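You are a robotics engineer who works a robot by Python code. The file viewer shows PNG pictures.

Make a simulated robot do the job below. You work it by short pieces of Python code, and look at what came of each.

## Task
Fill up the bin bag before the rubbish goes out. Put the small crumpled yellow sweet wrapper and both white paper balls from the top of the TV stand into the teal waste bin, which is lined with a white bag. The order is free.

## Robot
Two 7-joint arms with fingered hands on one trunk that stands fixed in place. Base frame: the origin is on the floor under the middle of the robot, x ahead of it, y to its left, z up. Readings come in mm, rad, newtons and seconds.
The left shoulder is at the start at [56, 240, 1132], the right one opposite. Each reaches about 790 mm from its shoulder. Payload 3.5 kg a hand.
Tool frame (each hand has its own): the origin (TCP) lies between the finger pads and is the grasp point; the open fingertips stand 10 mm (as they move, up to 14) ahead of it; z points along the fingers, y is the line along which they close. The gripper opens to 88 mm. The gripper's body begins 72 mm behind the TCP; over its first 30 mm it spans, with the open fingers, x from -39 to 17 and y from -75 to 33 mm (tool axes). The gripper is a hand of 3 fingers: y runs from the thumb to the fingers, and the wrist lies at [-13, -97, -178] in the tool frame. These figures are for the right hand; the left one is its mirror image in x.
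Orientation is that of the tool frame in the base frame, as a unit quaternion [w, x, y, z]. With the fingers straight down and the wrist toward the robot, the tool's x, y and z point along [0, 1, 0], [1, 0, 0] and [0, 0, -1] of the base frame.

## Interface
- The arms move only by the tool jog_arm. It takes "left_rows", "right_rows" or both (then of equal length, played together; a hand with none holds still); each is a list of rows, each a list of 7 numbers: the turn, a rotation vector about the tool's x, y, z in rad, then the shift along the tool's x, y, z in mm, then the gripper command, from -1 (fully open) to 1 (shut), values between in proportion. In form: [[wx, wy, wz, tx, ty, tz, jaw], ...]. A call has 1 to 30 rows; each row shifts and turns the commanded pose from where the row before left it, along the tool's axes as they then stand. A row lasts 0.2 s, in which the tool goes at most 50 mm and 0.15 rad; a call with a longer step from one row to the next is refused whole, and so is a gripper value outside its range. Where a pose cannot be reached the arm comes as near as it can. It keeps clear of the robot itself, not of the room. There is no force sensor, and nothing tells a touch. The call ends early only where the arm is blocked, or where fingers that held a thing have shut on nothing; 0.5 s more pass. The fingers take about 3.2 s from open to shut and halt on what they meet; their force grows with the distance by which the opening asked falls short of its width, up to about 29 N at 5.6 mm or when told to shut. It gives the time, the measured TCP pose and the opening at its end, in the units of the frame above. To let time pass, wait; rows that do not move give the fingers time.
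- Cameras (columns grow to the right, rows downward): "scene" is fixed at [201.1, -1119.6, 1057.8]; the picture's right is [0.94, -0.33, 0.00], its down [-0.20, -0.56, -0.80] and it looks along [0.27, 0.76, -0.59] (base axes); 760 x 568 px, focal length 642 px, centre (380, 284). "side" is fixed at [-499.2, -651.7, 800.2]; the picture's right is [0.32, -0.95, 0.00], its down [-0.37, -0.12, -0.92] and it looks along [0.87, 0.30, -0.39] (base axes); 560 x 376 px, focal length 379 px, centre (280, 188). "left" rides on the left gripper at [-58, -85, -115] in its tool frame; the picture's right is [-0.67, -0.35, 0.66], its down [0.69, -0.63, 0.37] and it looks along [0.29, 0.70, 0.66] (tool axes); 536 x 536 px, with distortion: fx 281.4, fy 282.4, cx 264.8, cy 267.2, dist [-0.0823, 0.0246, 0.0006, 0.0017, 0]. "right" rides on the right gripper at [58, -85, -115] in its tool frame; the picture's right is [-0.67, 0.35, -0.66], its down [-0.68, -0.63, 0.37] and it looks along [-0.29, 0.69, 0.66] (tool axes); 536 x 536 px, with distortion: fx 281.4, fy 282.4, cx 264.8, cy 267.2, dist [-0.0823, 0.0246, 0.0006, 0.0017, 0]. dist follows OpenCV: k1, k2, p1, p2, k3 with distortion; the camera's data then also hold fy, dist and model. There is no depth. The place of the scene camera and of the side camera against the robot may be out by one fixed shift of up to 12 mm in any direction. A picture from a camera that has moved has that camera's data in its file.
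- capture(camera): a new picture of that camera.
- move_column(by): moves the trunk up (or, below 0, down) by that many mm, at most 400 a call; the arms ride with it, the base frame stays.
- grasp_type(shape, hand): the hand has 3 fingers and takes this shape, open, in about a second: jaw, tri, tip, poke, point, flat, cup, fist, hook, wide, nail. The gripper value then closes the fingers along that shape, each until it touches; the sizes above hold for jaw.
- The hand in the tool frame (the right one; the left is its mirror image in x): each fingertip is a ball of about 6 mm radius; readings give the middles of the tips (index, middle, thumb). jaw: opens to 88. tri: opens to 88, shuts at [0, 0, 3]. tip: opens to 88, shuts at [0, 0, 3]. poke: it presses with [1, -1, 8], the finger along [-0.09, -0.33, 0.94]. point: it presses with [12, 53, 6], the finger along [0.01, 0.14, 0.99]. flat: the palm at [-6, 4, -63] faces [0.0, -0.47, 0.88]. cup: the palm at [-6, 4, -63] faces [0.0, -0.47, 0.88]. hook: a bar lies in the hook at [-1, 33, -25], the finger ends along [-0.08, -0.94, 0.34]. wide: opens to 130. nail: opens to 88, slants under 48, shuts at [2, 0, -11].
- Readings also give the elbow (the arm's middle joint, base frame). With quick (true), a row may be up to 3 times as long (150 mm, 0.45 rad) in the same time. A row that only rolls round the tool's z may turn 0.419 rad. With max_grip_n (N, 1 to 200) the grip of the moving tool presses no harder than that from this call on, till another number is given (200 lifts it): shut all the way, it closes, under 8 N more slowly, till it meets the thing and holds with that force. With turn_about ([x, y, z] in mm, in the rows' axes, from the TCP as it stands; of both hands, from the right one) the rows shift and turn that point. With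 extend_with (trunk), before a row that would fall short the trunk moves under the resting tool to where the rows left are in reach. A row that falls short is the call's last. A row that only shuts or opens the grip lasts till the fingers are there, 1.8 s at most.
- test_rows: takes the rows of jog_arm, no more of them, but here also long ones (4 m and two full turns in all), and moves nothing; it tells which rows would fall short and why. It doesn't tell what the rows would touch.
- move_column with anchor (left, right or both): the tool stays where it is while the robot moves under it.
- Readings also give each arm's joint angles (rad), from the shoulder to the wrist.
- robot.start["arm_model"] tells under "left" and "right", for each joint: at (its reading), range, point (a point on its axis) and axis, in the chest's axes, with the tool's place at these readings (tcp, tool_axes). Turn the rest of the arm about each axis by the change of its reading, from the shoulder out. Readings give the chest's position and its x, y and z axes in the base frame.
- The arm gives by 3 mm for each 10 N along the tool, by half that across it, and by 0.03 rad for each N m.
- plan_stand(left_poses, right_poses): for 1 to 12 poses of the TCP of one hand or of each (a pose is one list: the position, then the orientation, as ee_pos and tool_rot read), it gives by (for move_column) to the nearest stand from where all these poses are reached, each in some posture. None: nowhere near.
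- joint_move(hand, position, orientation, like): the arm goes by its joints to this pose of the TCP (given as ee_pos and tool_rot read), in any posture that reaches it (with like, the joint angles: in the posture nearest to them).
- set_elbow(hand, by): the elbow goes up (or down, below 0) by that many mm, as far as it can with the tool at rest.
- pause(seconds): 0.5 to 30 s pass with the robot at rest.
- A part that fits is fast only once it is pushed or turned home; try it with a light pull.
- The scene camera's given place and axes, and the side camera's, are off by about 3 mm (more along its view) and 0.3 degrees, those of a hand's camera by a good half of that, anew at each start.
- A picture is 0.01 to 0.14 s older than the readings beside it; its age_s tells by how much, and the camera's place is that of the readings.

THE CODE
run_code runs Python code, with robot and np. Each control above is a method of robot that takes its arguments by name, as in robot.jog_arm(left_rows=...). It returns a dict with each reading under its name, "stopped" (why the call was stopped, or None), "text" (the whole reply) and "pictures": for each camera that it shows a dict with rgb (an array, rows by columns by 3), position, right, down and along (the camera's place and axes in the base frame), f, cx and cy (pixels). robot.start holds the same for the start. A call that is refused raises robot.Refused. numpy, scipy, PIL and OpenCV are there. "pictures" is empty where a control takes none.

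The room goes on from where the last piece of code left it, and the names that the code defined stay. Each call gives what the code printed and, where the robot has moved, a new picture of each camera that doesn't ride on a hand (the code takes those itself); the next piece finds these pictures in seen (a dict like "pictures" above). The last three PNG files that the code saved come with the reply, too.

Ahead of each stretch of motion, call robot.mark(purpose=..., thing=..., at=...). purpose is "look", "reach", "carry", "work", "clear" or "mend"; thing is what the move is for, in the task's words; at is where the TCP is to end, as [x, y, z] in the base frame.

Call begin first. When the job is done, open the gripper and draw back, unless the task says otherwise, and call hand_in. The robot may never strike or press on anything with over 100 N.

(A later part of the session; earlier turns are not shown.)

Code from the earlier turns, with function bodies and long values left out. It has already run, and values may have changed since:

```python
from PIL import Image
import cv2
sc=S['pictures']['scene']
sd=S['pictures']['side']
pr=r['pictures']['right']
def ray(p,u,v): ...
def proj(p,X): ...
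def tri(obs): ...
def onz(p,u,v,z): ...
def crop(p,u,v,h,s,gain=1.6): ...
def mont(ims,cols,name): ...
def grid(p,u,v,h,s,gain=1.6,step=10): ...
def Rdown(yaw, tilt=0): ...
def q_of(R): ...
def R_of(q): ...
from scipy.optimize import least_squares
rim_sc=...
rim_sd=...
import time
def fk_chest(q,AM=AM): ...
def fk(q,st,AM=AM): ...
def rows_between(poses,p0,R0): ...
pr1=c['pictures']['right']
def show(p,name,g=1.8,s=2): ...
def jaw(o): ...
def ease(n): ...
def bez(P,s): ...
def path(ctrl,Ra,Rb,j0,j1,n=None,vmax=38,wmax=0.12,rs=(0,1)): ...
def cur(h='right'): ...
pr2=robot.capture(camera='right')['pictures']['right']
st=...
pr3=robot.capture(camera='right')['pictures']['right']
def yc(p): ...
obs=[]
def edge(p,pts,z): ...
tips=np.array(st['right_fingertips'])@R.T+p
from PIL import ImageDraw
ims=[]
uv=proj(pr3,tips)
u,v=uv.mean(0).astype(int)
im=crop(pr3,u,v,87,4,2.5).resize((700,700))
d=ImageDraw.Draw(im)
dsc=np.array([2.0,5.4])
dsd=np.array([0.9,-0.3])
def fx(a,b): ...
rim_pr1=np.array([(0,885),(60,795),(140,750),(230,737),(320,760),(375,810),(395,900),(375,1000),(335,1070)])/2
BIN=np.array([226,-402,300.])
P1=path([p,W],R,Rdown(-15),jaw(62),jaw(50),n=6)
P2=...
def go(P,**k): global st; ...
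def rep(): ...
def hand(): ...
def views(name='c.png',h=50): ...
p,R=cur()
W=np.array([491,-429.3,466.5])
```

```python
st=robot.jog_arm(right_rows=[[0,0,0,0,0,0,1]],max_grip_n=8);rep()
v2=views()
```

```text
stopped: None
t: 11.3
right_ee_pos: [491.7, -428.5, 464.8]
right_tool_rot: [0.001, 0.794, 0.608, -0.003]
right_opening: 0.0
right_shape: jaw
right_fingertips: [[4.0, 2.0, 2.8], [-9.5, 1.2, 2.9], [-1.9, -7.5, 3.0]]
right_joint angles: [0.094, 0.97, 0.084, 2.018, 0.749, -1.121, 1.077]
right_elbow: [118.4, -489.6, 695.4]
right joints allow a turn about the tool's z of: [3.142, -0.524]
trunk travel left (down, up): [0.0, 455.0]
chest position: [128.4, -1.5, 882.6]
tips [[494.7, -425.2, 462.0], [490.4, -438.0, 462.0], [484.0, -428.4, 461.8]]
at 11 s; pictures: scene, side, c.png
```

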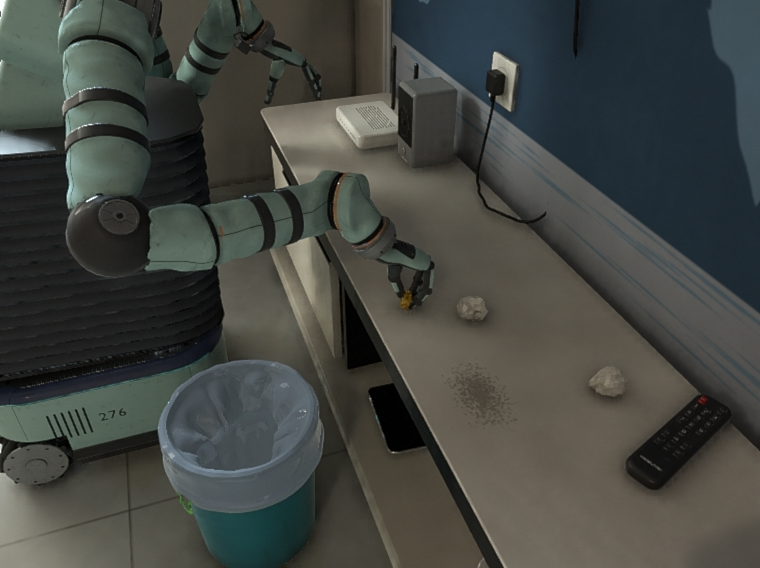

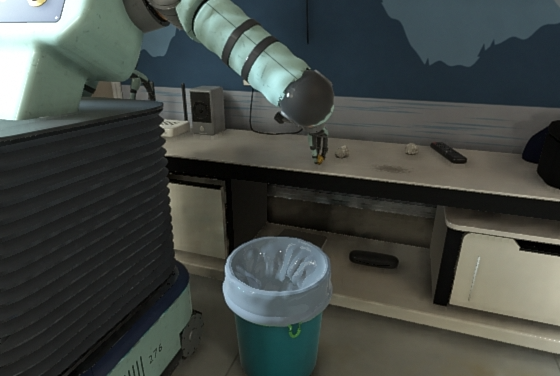

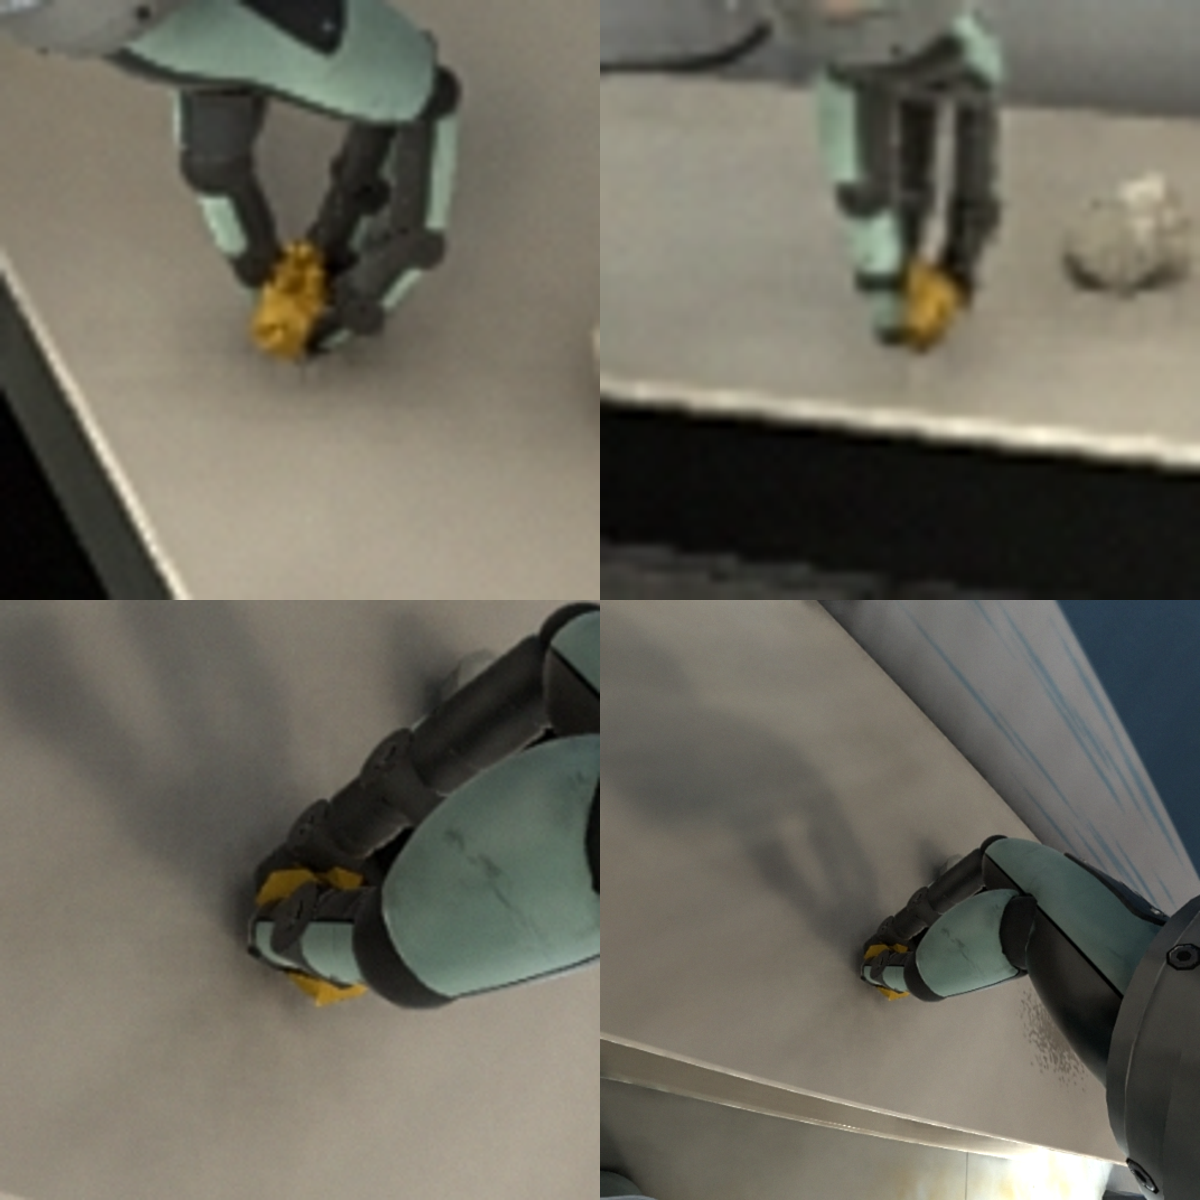

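```python
for u,v in [(115,850),(190,810),(243,860),(200,968),(130,975),(135,915)]:
    print(onz(pr1,u/2,v/2,15).round(0))
p,R=cur()
BIN=np.array([226,-400,260.])
up=p+[-4,0,42]
P1=path([p,p+[0,0,25],up],R,R,1,1,n=4)
P2=path([up,up+[-90,8,35],[BIN[0],BIN[1],520],BIN],R,Rdown(-15),1,1)
print(np.array([x[0] for x in P2]).round(0))
print(robot.test_rows(right_rows=rows_between(P1+P2,p,R))['text'])
robot.mark(purpose="carry",thing="small crumpled yellow sweet wrapper",at=BIN.tolist())
go(P1)
v3=views()
```

```text
[ 233. -347.   15.]
[ 297. -381.   15.]
[ 285. -462.   15.]
[ 188. -488.   15.]
[ 159. -433.   15.]
[ 199. -402.   15.]
[[ 478. -428.  510.]
 [ 461. -426.  515.]
 [ 439. -424.  519.]
 [ 411. -421.  520.]
 [ 380. -418.  516.]
 [ 347. -414.  506.]
 [ 315. -410.  489.]
 [ 288. -407.  464.]
 [ 265. -405.  434.]
 [ 249. -403.  402.]
 [ 239. -401.  369.]
 [ 232. -401.  338.]
 [ 228. -400.  311.]
 [ 227. -400.  288.]
 [ 226. -400.  271.]
 [ 226. -400.  260.]]
every row is in reach
right fingertips at the last pose, as now bent (base frame): [[229.0, -397.0, 257.0], [225.0, -409.0, 257.0], [219.0, -399.0, 257.0]]
stopped: None
t: 12.5
right_ee_pos: [488.1, -429.8, 508.4]
right_tool_rot: [0.001, 0.794, 0.608, -0.002]
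right_opening: 0.0
right_shape: jaw
right_fingertips: [[4.0, 2.0, 2.8], [-10.1, 0.2, 3.4], [-1.9, -7.5, 3.0]]
right_joint angles: [0.04, 1.04, 0.18, 2.126, 0.859, -1.211, 1.131]
right_elbow: [119.2, -502.5, 719.3]
right joints allow a turn about the tool's z of: [3.142, -0.698]
trunk travel left (down, up): [0.0, 455.0]
chest position: [128.4, -1.5, 882.6]
tips [[491.1, -426.5, 505.6], [485.7, -439.6, 505.0], [480.4, -429.7, 505.4]]
at 13 s; pictures: scene, side, c.png
```

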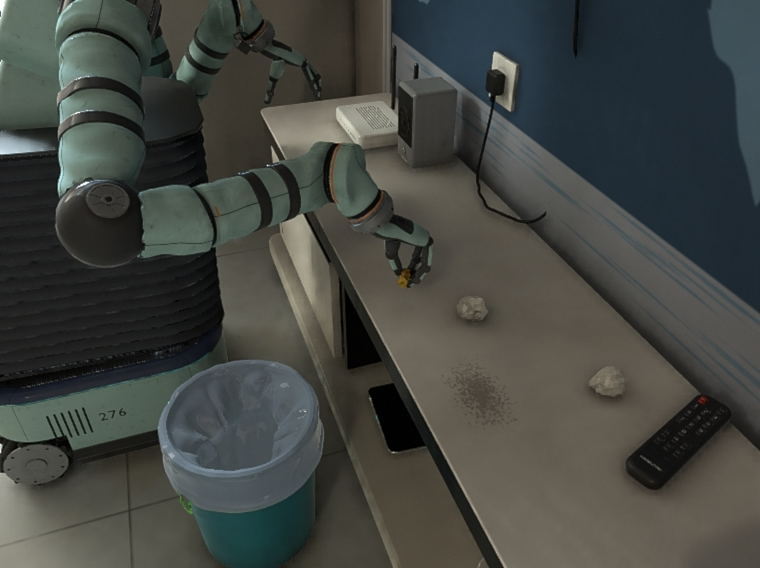

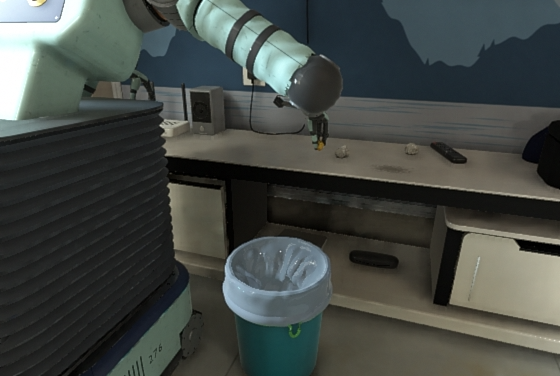

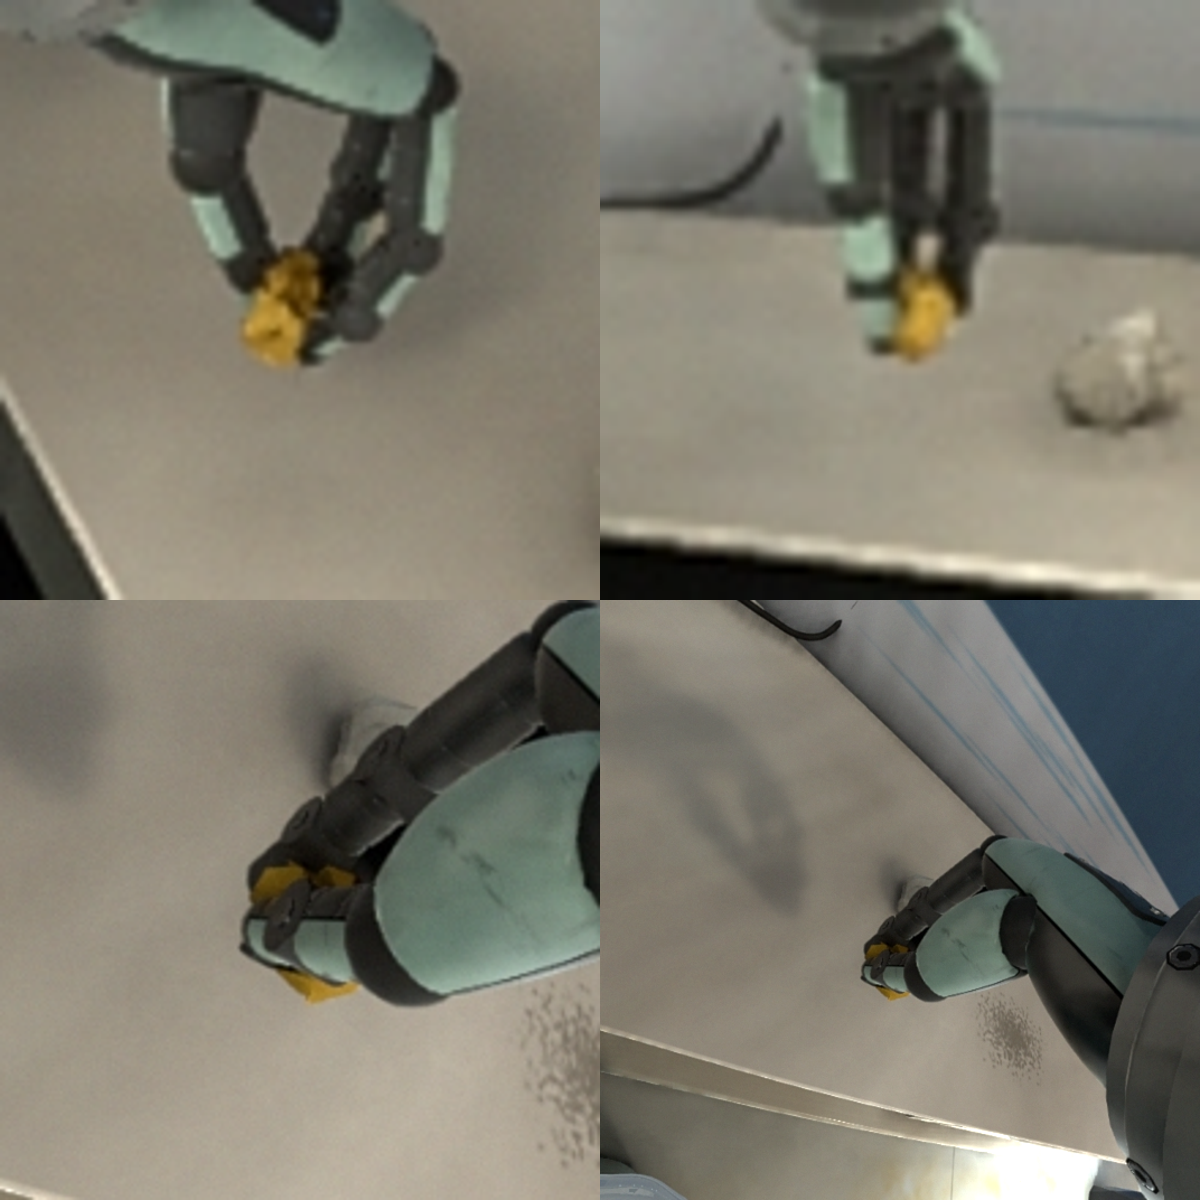

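```python
p,R=cur()
BIN=np.array([230,-405,255.])
P2=path([p,p+[-120,10,12],[BIN[0]+5,BIN[1],490],BIN],R,Rdown(-15),1,1)
print(np.array([x[0] for x in P2]).round(0))
robot.mark(purpose="carry",thing="small crumpled yellow sweet wrapper",at=BIN.tolist())
go(P2)
v4=views()
```

```text
[[ 478. -429.  509.]
 [ 461. -428.  510.]
 [ 439. -426.  511.]
 [ 412. -423.  509.]
 [ 382. -420.  504.]
 [ 350. -417.  494.]
 [ 319. -414.  477.]
 [ 292. -411.  453.]
 [ 270. -409.  424.]
 [ 254. -407.  393.]
 [ 244. -406.  361.]
 [ 237. -406.  331.]
 [ 233. -405.  304.]
 [ 231. -405.  282.]
 [ 230. -405.  265.]
 [ 230. -405.  255.]]
stopped: None
t: 16.7
right_ee_pos: [230.1, -404.7, 253.0]
right_tool_rot: [-0.002, 0.794, 0.608, 0.001]
right_opening: 0.0
right_shape: jaw
right_fingertips: [[4.0, 2.0, 2.8], [-10.1, 0.2, 3.4], [-1.9, -7.5, 3.0]]
right_joint angles: [-0.291, 0.368, 0.024, 1.541, 0.021, -0.122, 0.595]
right_elbow: [-36.5, -347.2, 661.3]
right joints allow a turn about the tool's z of: [0.524, -4.712]
trunk travel left (down, up): [0.0, 455.0]
chest position: [128.2, -0.1, 885.0]
tips [[233.1, -401.3, 250.2], [227.7, -414.5, 249.6], [222.4, -404.6, 250.0]]
at 17 s; pictures: scene, side, c.png
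```

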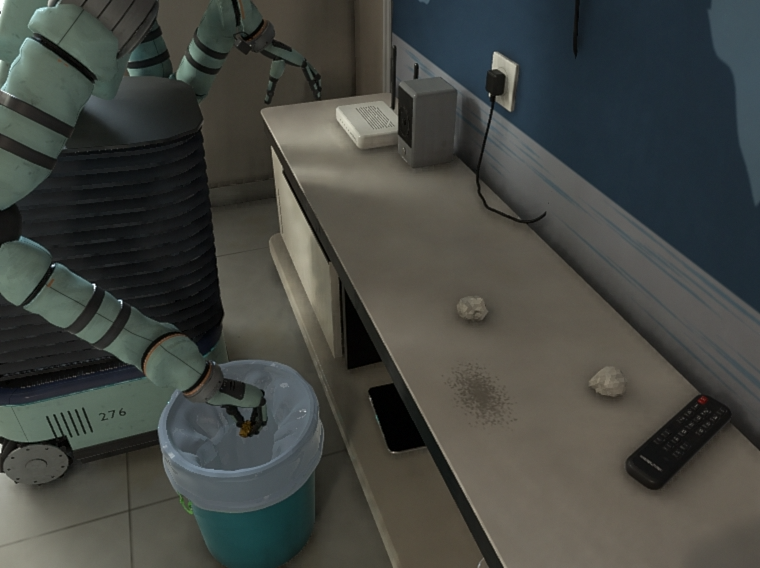

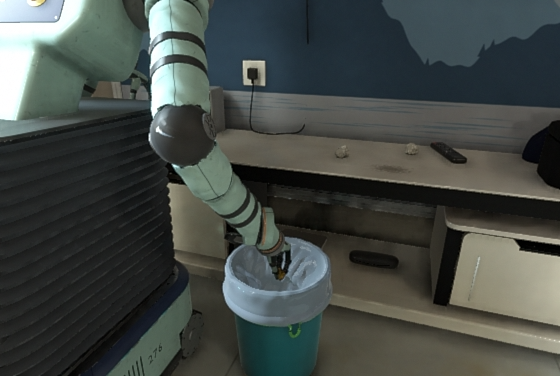

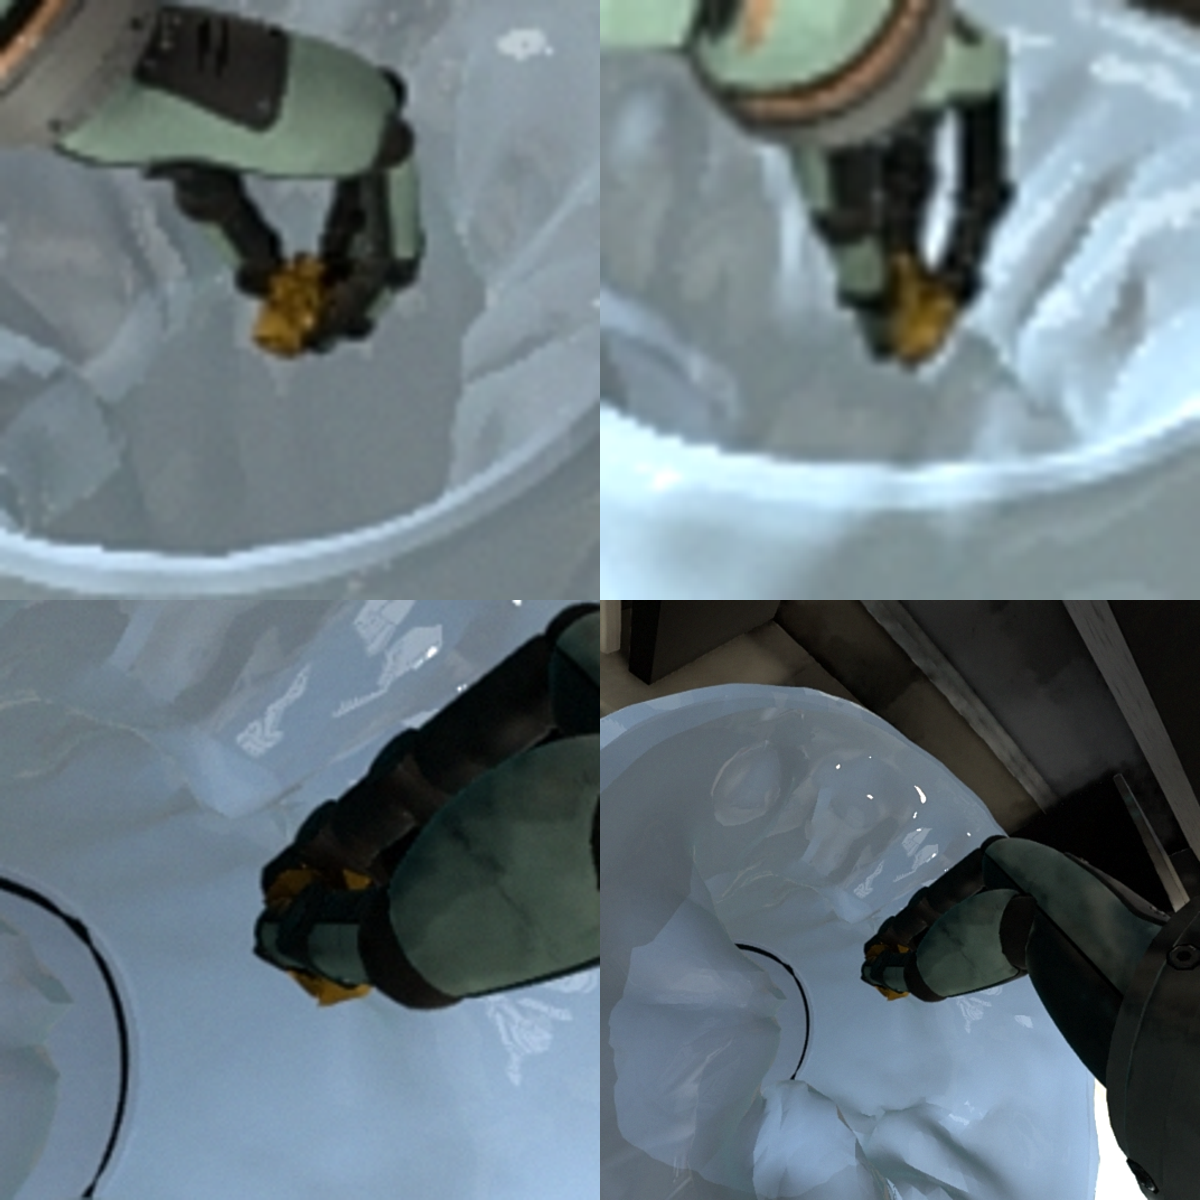

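```python
robot.mark(purpose="clear",thing="small crumpled yellow sweet wrapper",at=BIN.tolist())
st=robot.jog_arm(right_rows=[[0,0,0,0,0,0,jaw(52)]]);rep()
v5=views();show(v5[2],'r.png',1.5)
```

```text
stopped: None
t: 17.9
right_ee_pos: [230.1, -404.6, 253.0]
right_tool_rot: [-0.002, 0.794, 0.608, 0.001]
right_opening: 52.0
right_shape: jaw
right_fingertips: [[4.8, 31.4, 3.6], [-10.2, 30.6, 4.1], [-0.2, -32.6, 3.1]]
right_joint angles: [-0.291, 0.368, 0.024, 1.541, 0.019, -0.124, 0.595]
right_elbow: [-36.5, -347.2, 661.3]
right joints allow a turn about the tool's z of: [0.524, -4.712]
trunk travel left (down, up): [0.0, 455.0]
chest position: [128.1, -0.1, 885.0]
tips [[261.7, -408.1, 249.4], [257.0, -422.4, 248.8], [198.6, -396.3, 250.0]]
at 18 s; pictures: scene, side, c.png, r.png
```

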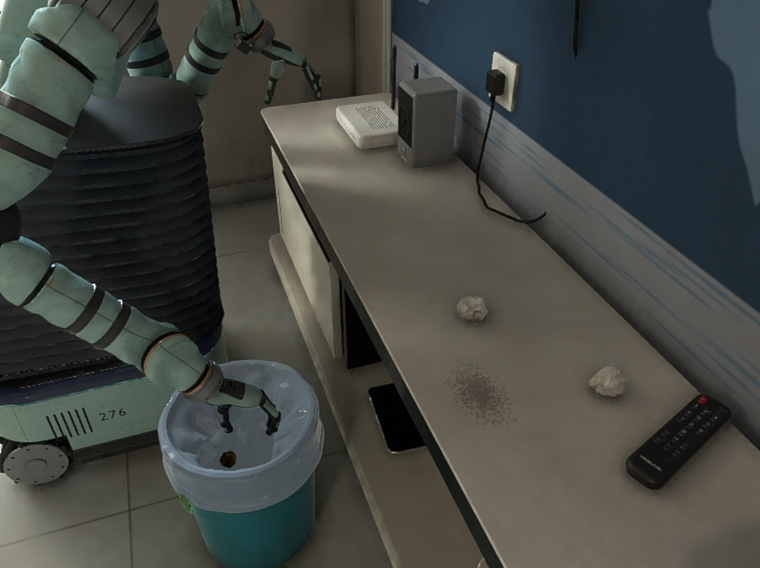

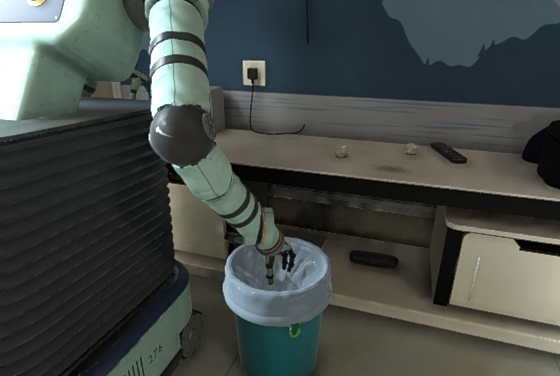

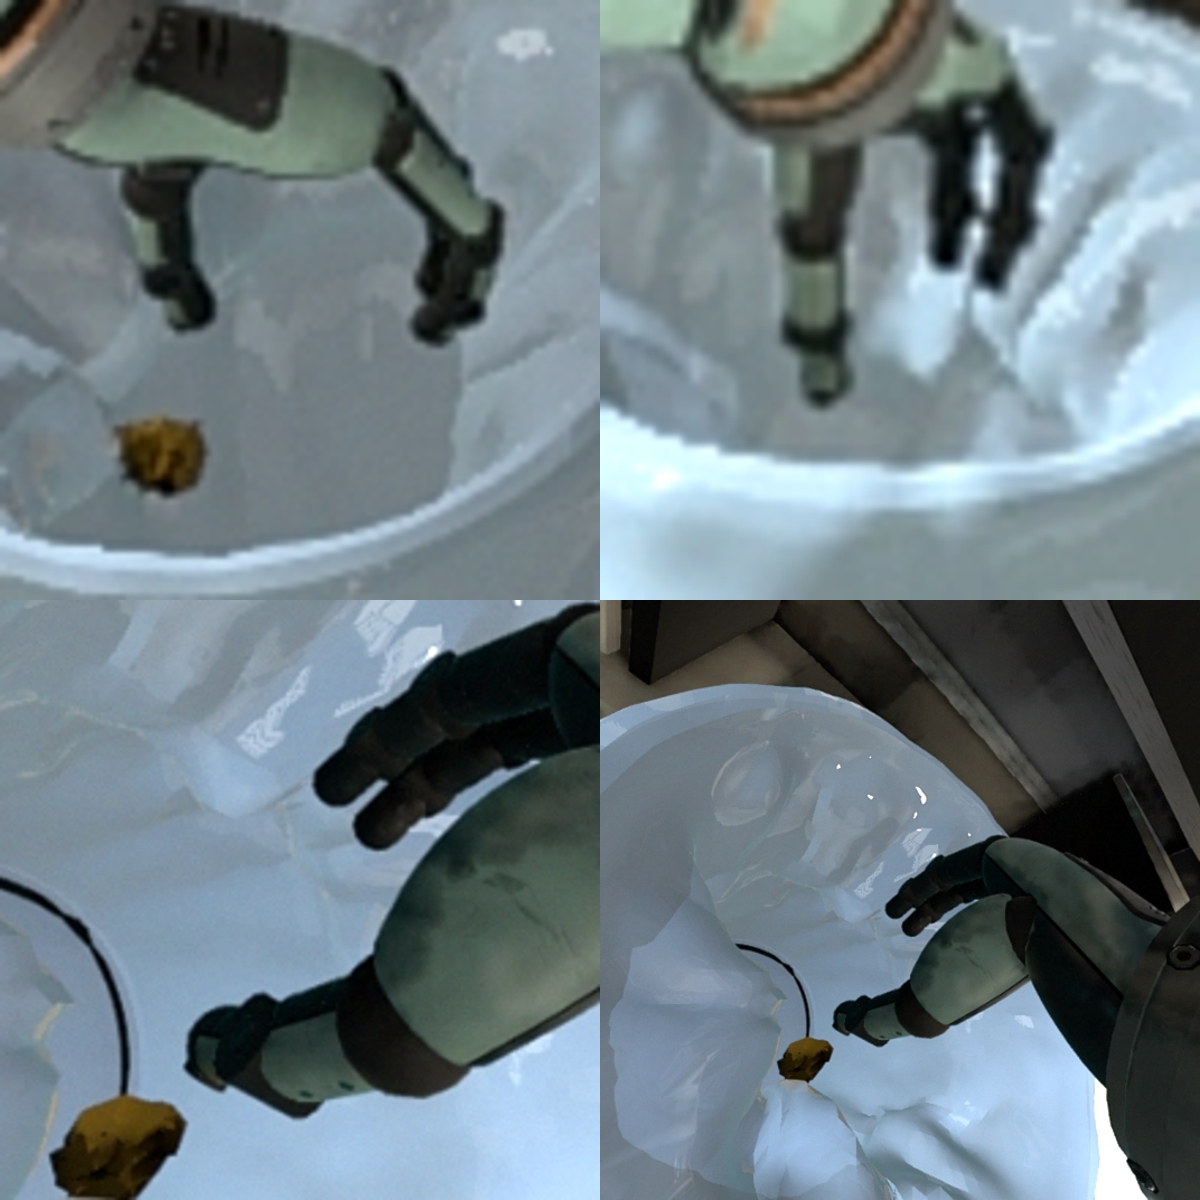

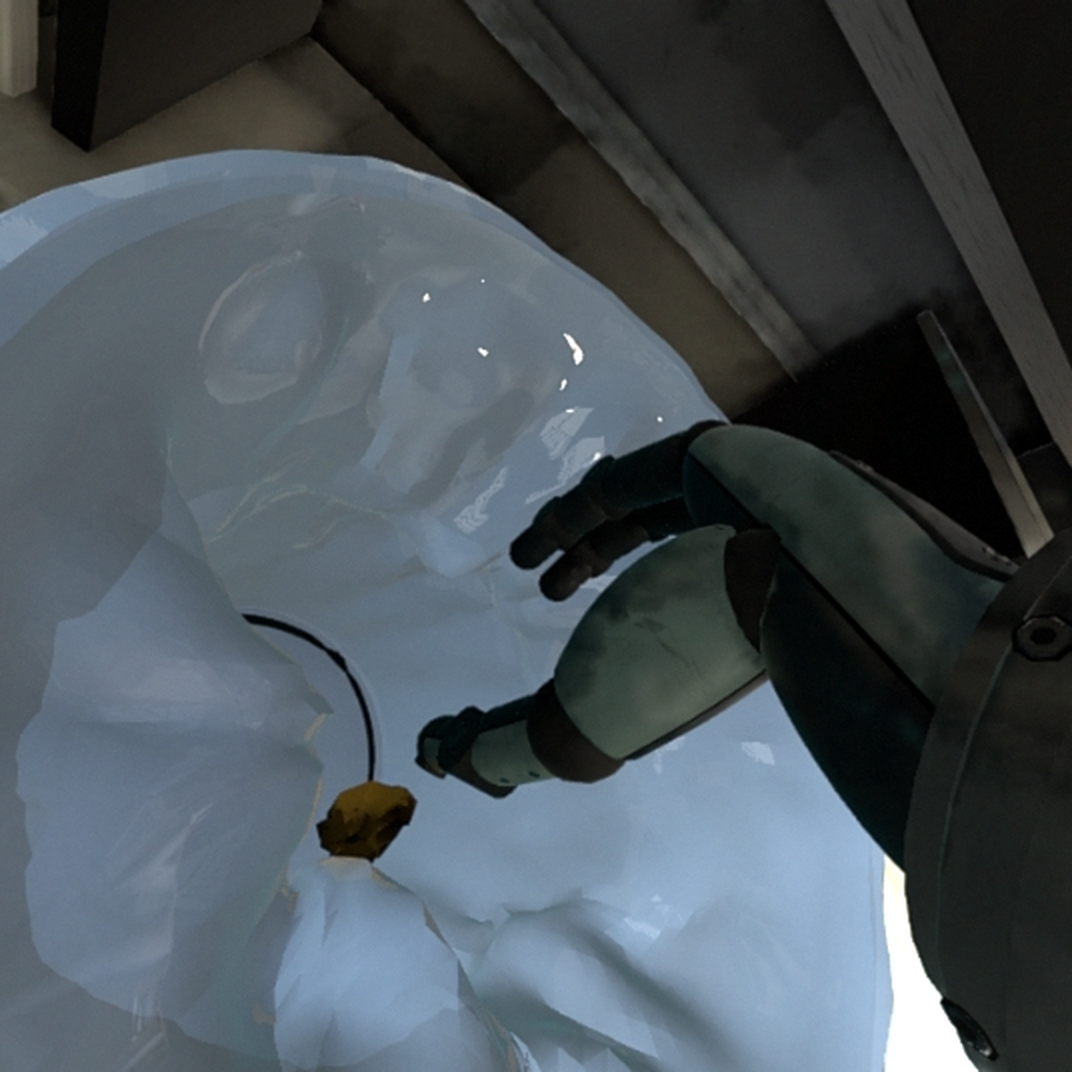

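```python
print(tri([(v5[0],228+dsc[0],459+dsc[1]),(v5[2],183,410)]))
time.sleep(1.0)
v6=views();show(v6[2],'r.png',1.5)
print(robot.capture(camera='scene')['text'])
```

```text
(array([ 188.4197244 , -407.71676248,  197.0926272 ]), [2.4, 2.4])
taken
at 22 s; pictures: c.png, r.png
```

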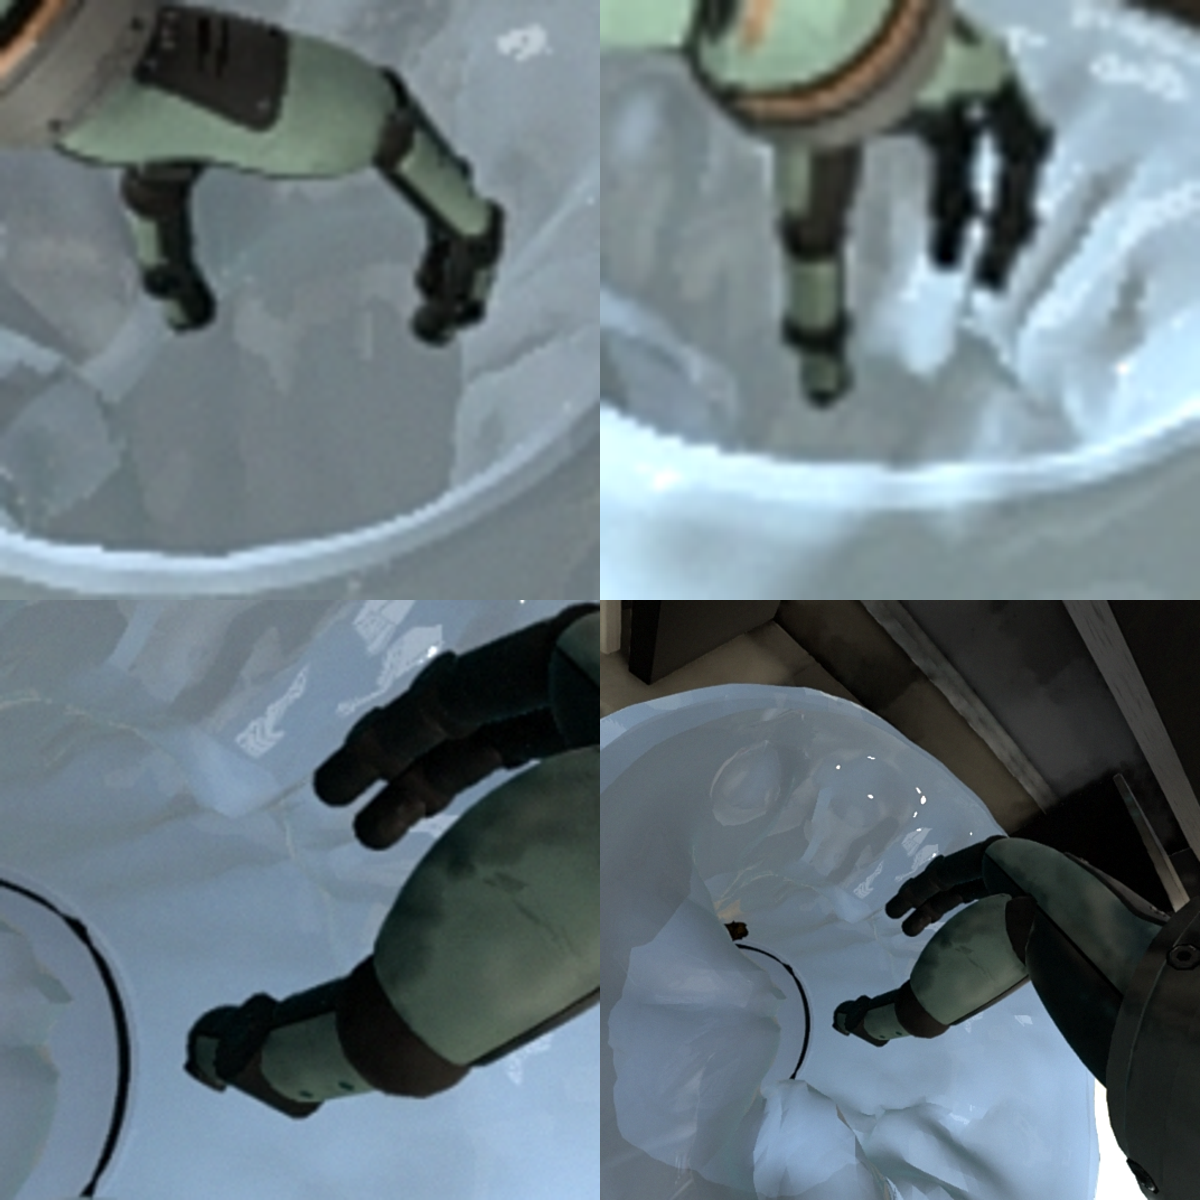

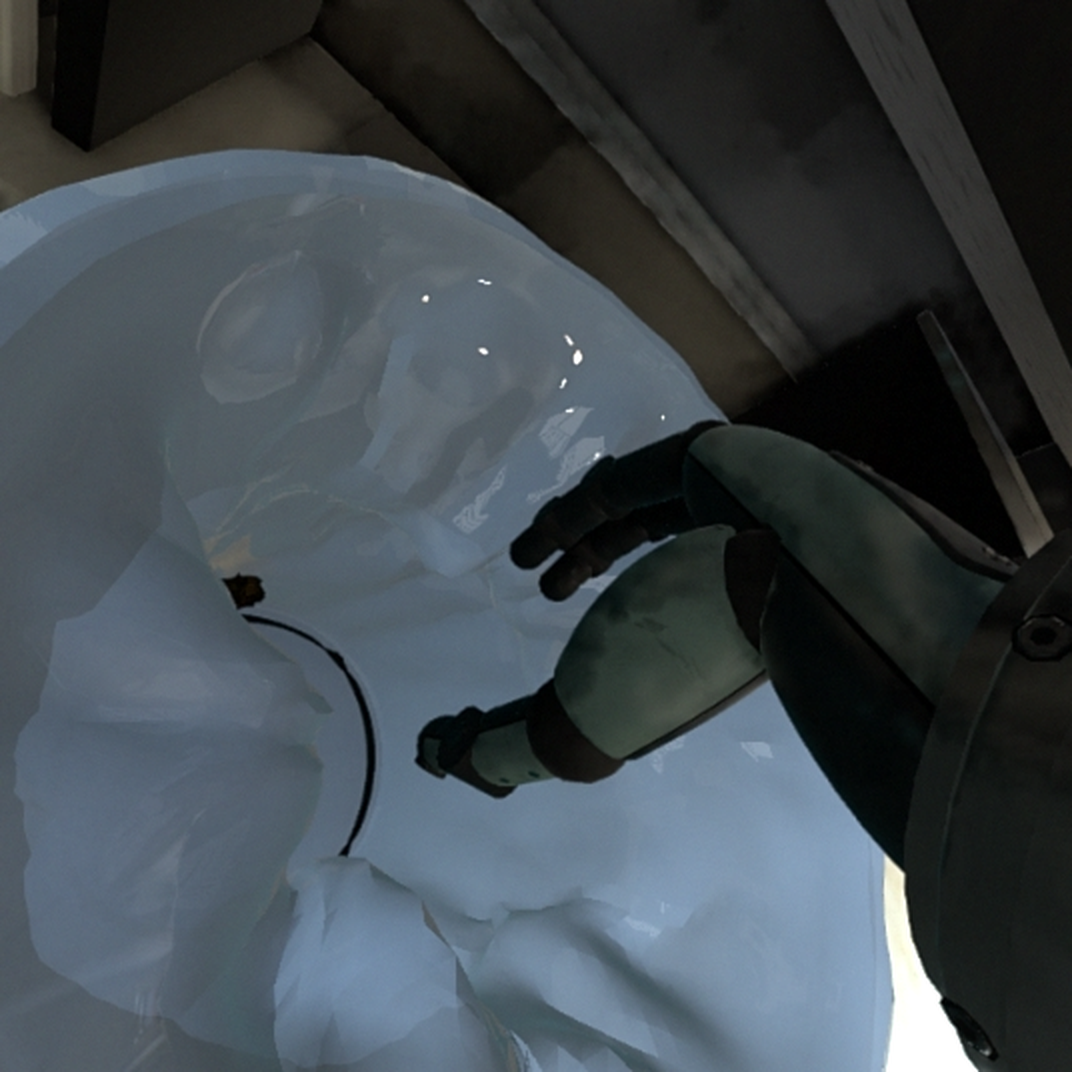

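```python
c=hand();show(c,'r.png',1.5,1)
def clear_chk(P,ball=None,rad=22):
    mE=1e9;mB=1e9
    for (pa,Ra,ja),(pb,Rb,jb) in zip(P[:-1],P[1:]):
        for s in np.linspace(0,1,6):
            p=pa*(1-s)+pb*s;h=(1-jb)*22+6
            pts=np.array([[5,h,3],[-9,h,3],[0,-h,3],[0,max(h+10,40),-25],[0,max(h+5,35),-50]])@Rb.T+p
            for q in pts:
                dx=max(428-q[0],0);dz=max(q[2]-454,0)
                if q[0]<470: mE=min(mE,np.hypot(dx,dz)-7)
                if ball is not None: mB=min(mB,np.linalg.norm(q-ball)-rad-6)
    return round(mE,1),round(mB,1)
p,R=cur()
B1=np.array([570.5,-482.7,469.5]);G1=B1+[0,0.5,0]
P=path([p,p+[0,0,200],[250,-410,600],[540,-475,590],G1+[0,0,130],G1+[0,0,70],G1],R,Rdown(-20),jaw(52),jaw(70),vmax=42,rs=(0.4,0.9))
print(len(P),clear_chk(P,B1));print(np.array([x[0] for x in P]).round(0))
print(robot.test_rows(right_rows=rows_between(P,p,R))['text'])
```

```text
21 (np.float64(79.8), np.float64(13.2))
[[ 230. -405.  264.]
 [ 230. -405.  280.]
 [ 231. -405.  302.]
 [ 233. -405.  328.]
 [ 236. -406.  358.]
 [ 243. -408.  391.]
 [ 254. -410.  426.]
 [ 272. -414.  460.]
 [ 296. -420.  492.]
 [ 326. -427.  519.]
 [ 361. -435.  540.]
 [ 398. -443.  556.]
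 [ 435. -452.  567.]
 [ 473. -460.  573.]
 [ 508. -468.  572.]
 [ 540. -475.  564.]
 [ 561. -480.  543.]
 [ 569. -482.  518.]
 [ 570. -482.  497.]
 [ 570. -482.  480.]
 [ 570. -482.  470.]]
every row is in reach
right fingertips at the last pose, as now bent (base frame): [[602.0, -486.0, 467.0], [597.0, -500.0, 466.0], [539.0, -469.0, 467.0]]
at 24 s; pictures: scene, side, r.png
```

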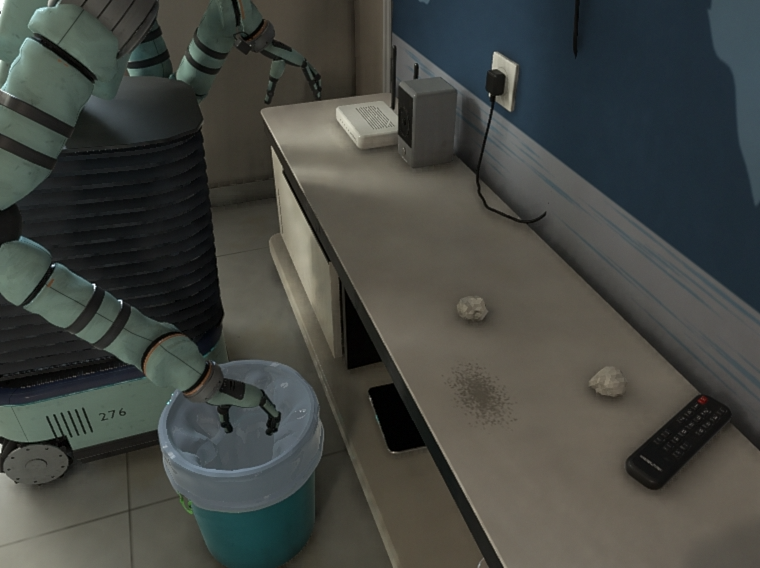

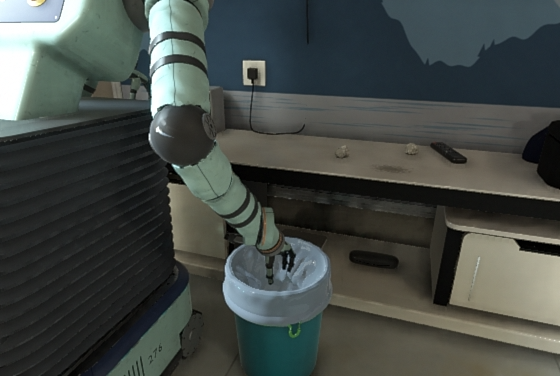

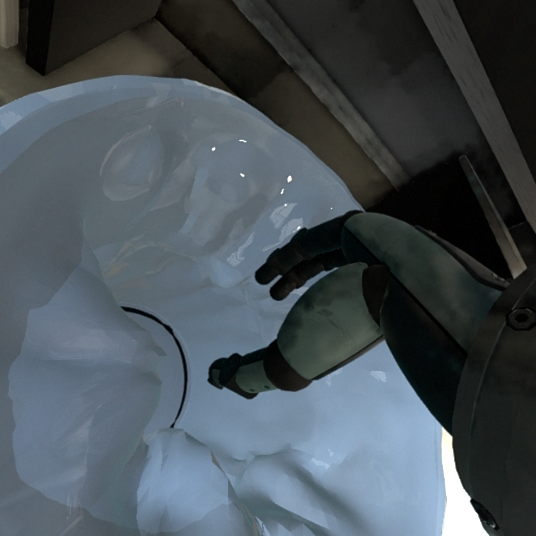

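```python
p,R=cur()
G1=np.array([570.5,-482.4,470.5])
P=path([p,p+[0,0,190],[255,-412,570],[540,-475,560],G1+[0,0,110],G1+[0,0,65],G1],R,Rdown(-20),jaw(52),jaw(70),vmax=42,rs=(0.4,0.9))
P=[(a,b,jaw(52) if i<3 else jaw(70)) for i,(a,b,j) in enumerate(P)]
print(len(P),clear_chk(P,B1))
robot.mark(purpose="reach",thing="white paper ball (near one)",at=G1.tolist())
go(P)
v7=views()
```

```text
20 (np.float64(58.7), np.float64(13.1))
stopped: None
t: 28.9
right_ee_pos: [570.5, -482.2, 473.2]
right_tool_rot: [-0.001, 0.817, 0.577, 0.001]
right_opening: 70.5
right_shape: jaw
right_fingertips: [[4.8, 40.2, 2.3], [-10.1, 40.6, 3.9], [0.4, -42.0, 2.4]]
right_joint angles: [0.354, 1.154, -0.073, 1.707, 0.883, -1.011, 1.089]
right_elbow: [196.6, -506.9, 726.6]
right joints allow a turn about the tool's z of: [2.443, -0.349]
trunk travel left (down, up): [0.0, 455.0]
chest position: [129.9, -1.5, 882.3]
tips [[610.0, -491.1, 470.9], [605.4, -505.3, 469.3], [531.1, -467.8, 470.8]]
at 29 s; pictures: scene, side, c.png
```

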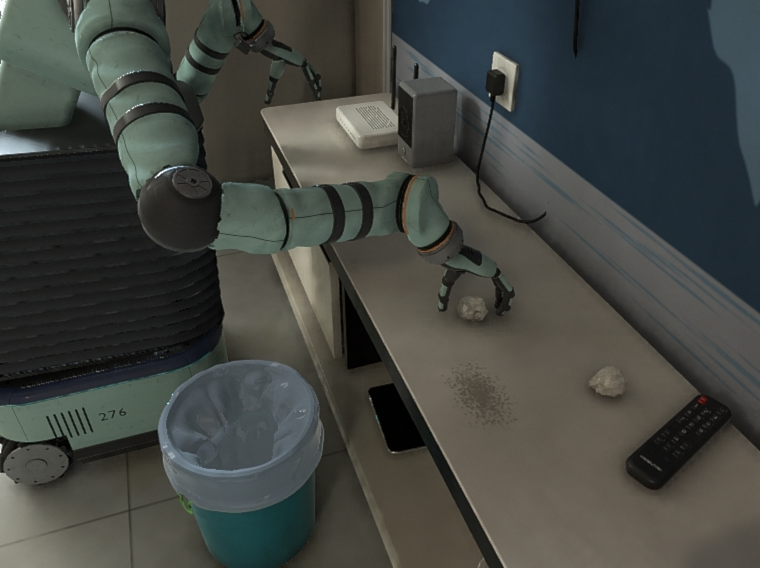

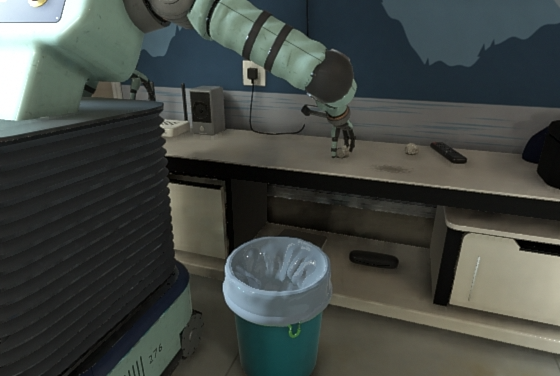

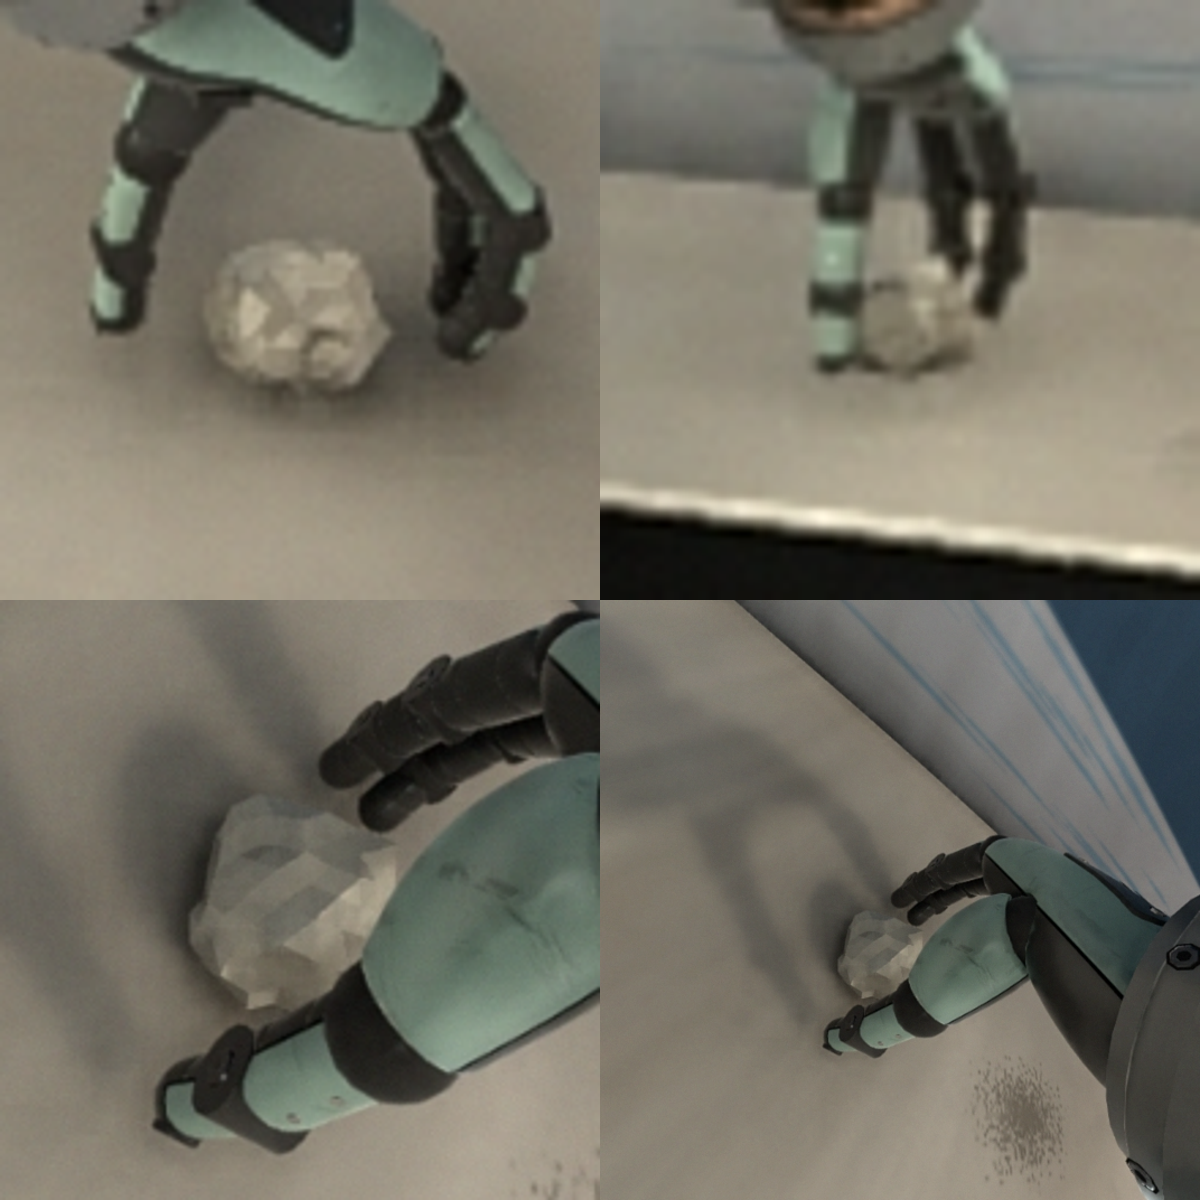

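```python
J=jaw(22)
st=robot.jog_arm(right_rows=[[0,0,0,0.5,0,2,jaw(55)],[0,0,0,0.5,0,2,jaw(40)],[0,0,0,0,0,0,J]],max_grip_n=8);rep()
v8=views()
```

```text
stopped: None
t: 30.8
right_ee_pos: [569.5, -480.2, 467.3]
right_tool_rot: [-0.001, 0.817, 0.577, 0.001]
right_opening: 35.9
right_shape: jaw
right_fingertips: [[5.1, 22.0, 3.5], [-10.4, 24.4, 2.9], [0.2, -23.4, 2.3]]
right_joint angles: [0.363, 1.143, -0.082, 1.698, 0.873, -1.009, 1.086]
right_elbow: [196.7, -506.9, 720.9]
right joints allow a turn about the tool's z of: [2.443, -0.349]
trunk travel left (down, up): [0.0, 455.0]
chest position: [130.0, -1.5, 882.2]
tips [[591.9, -482.7, 463.8], [589.0, -498.2, 464.4], [547.5, -472.2, 465.0]]
at 31 s; pictures: scene, side, c.png
```

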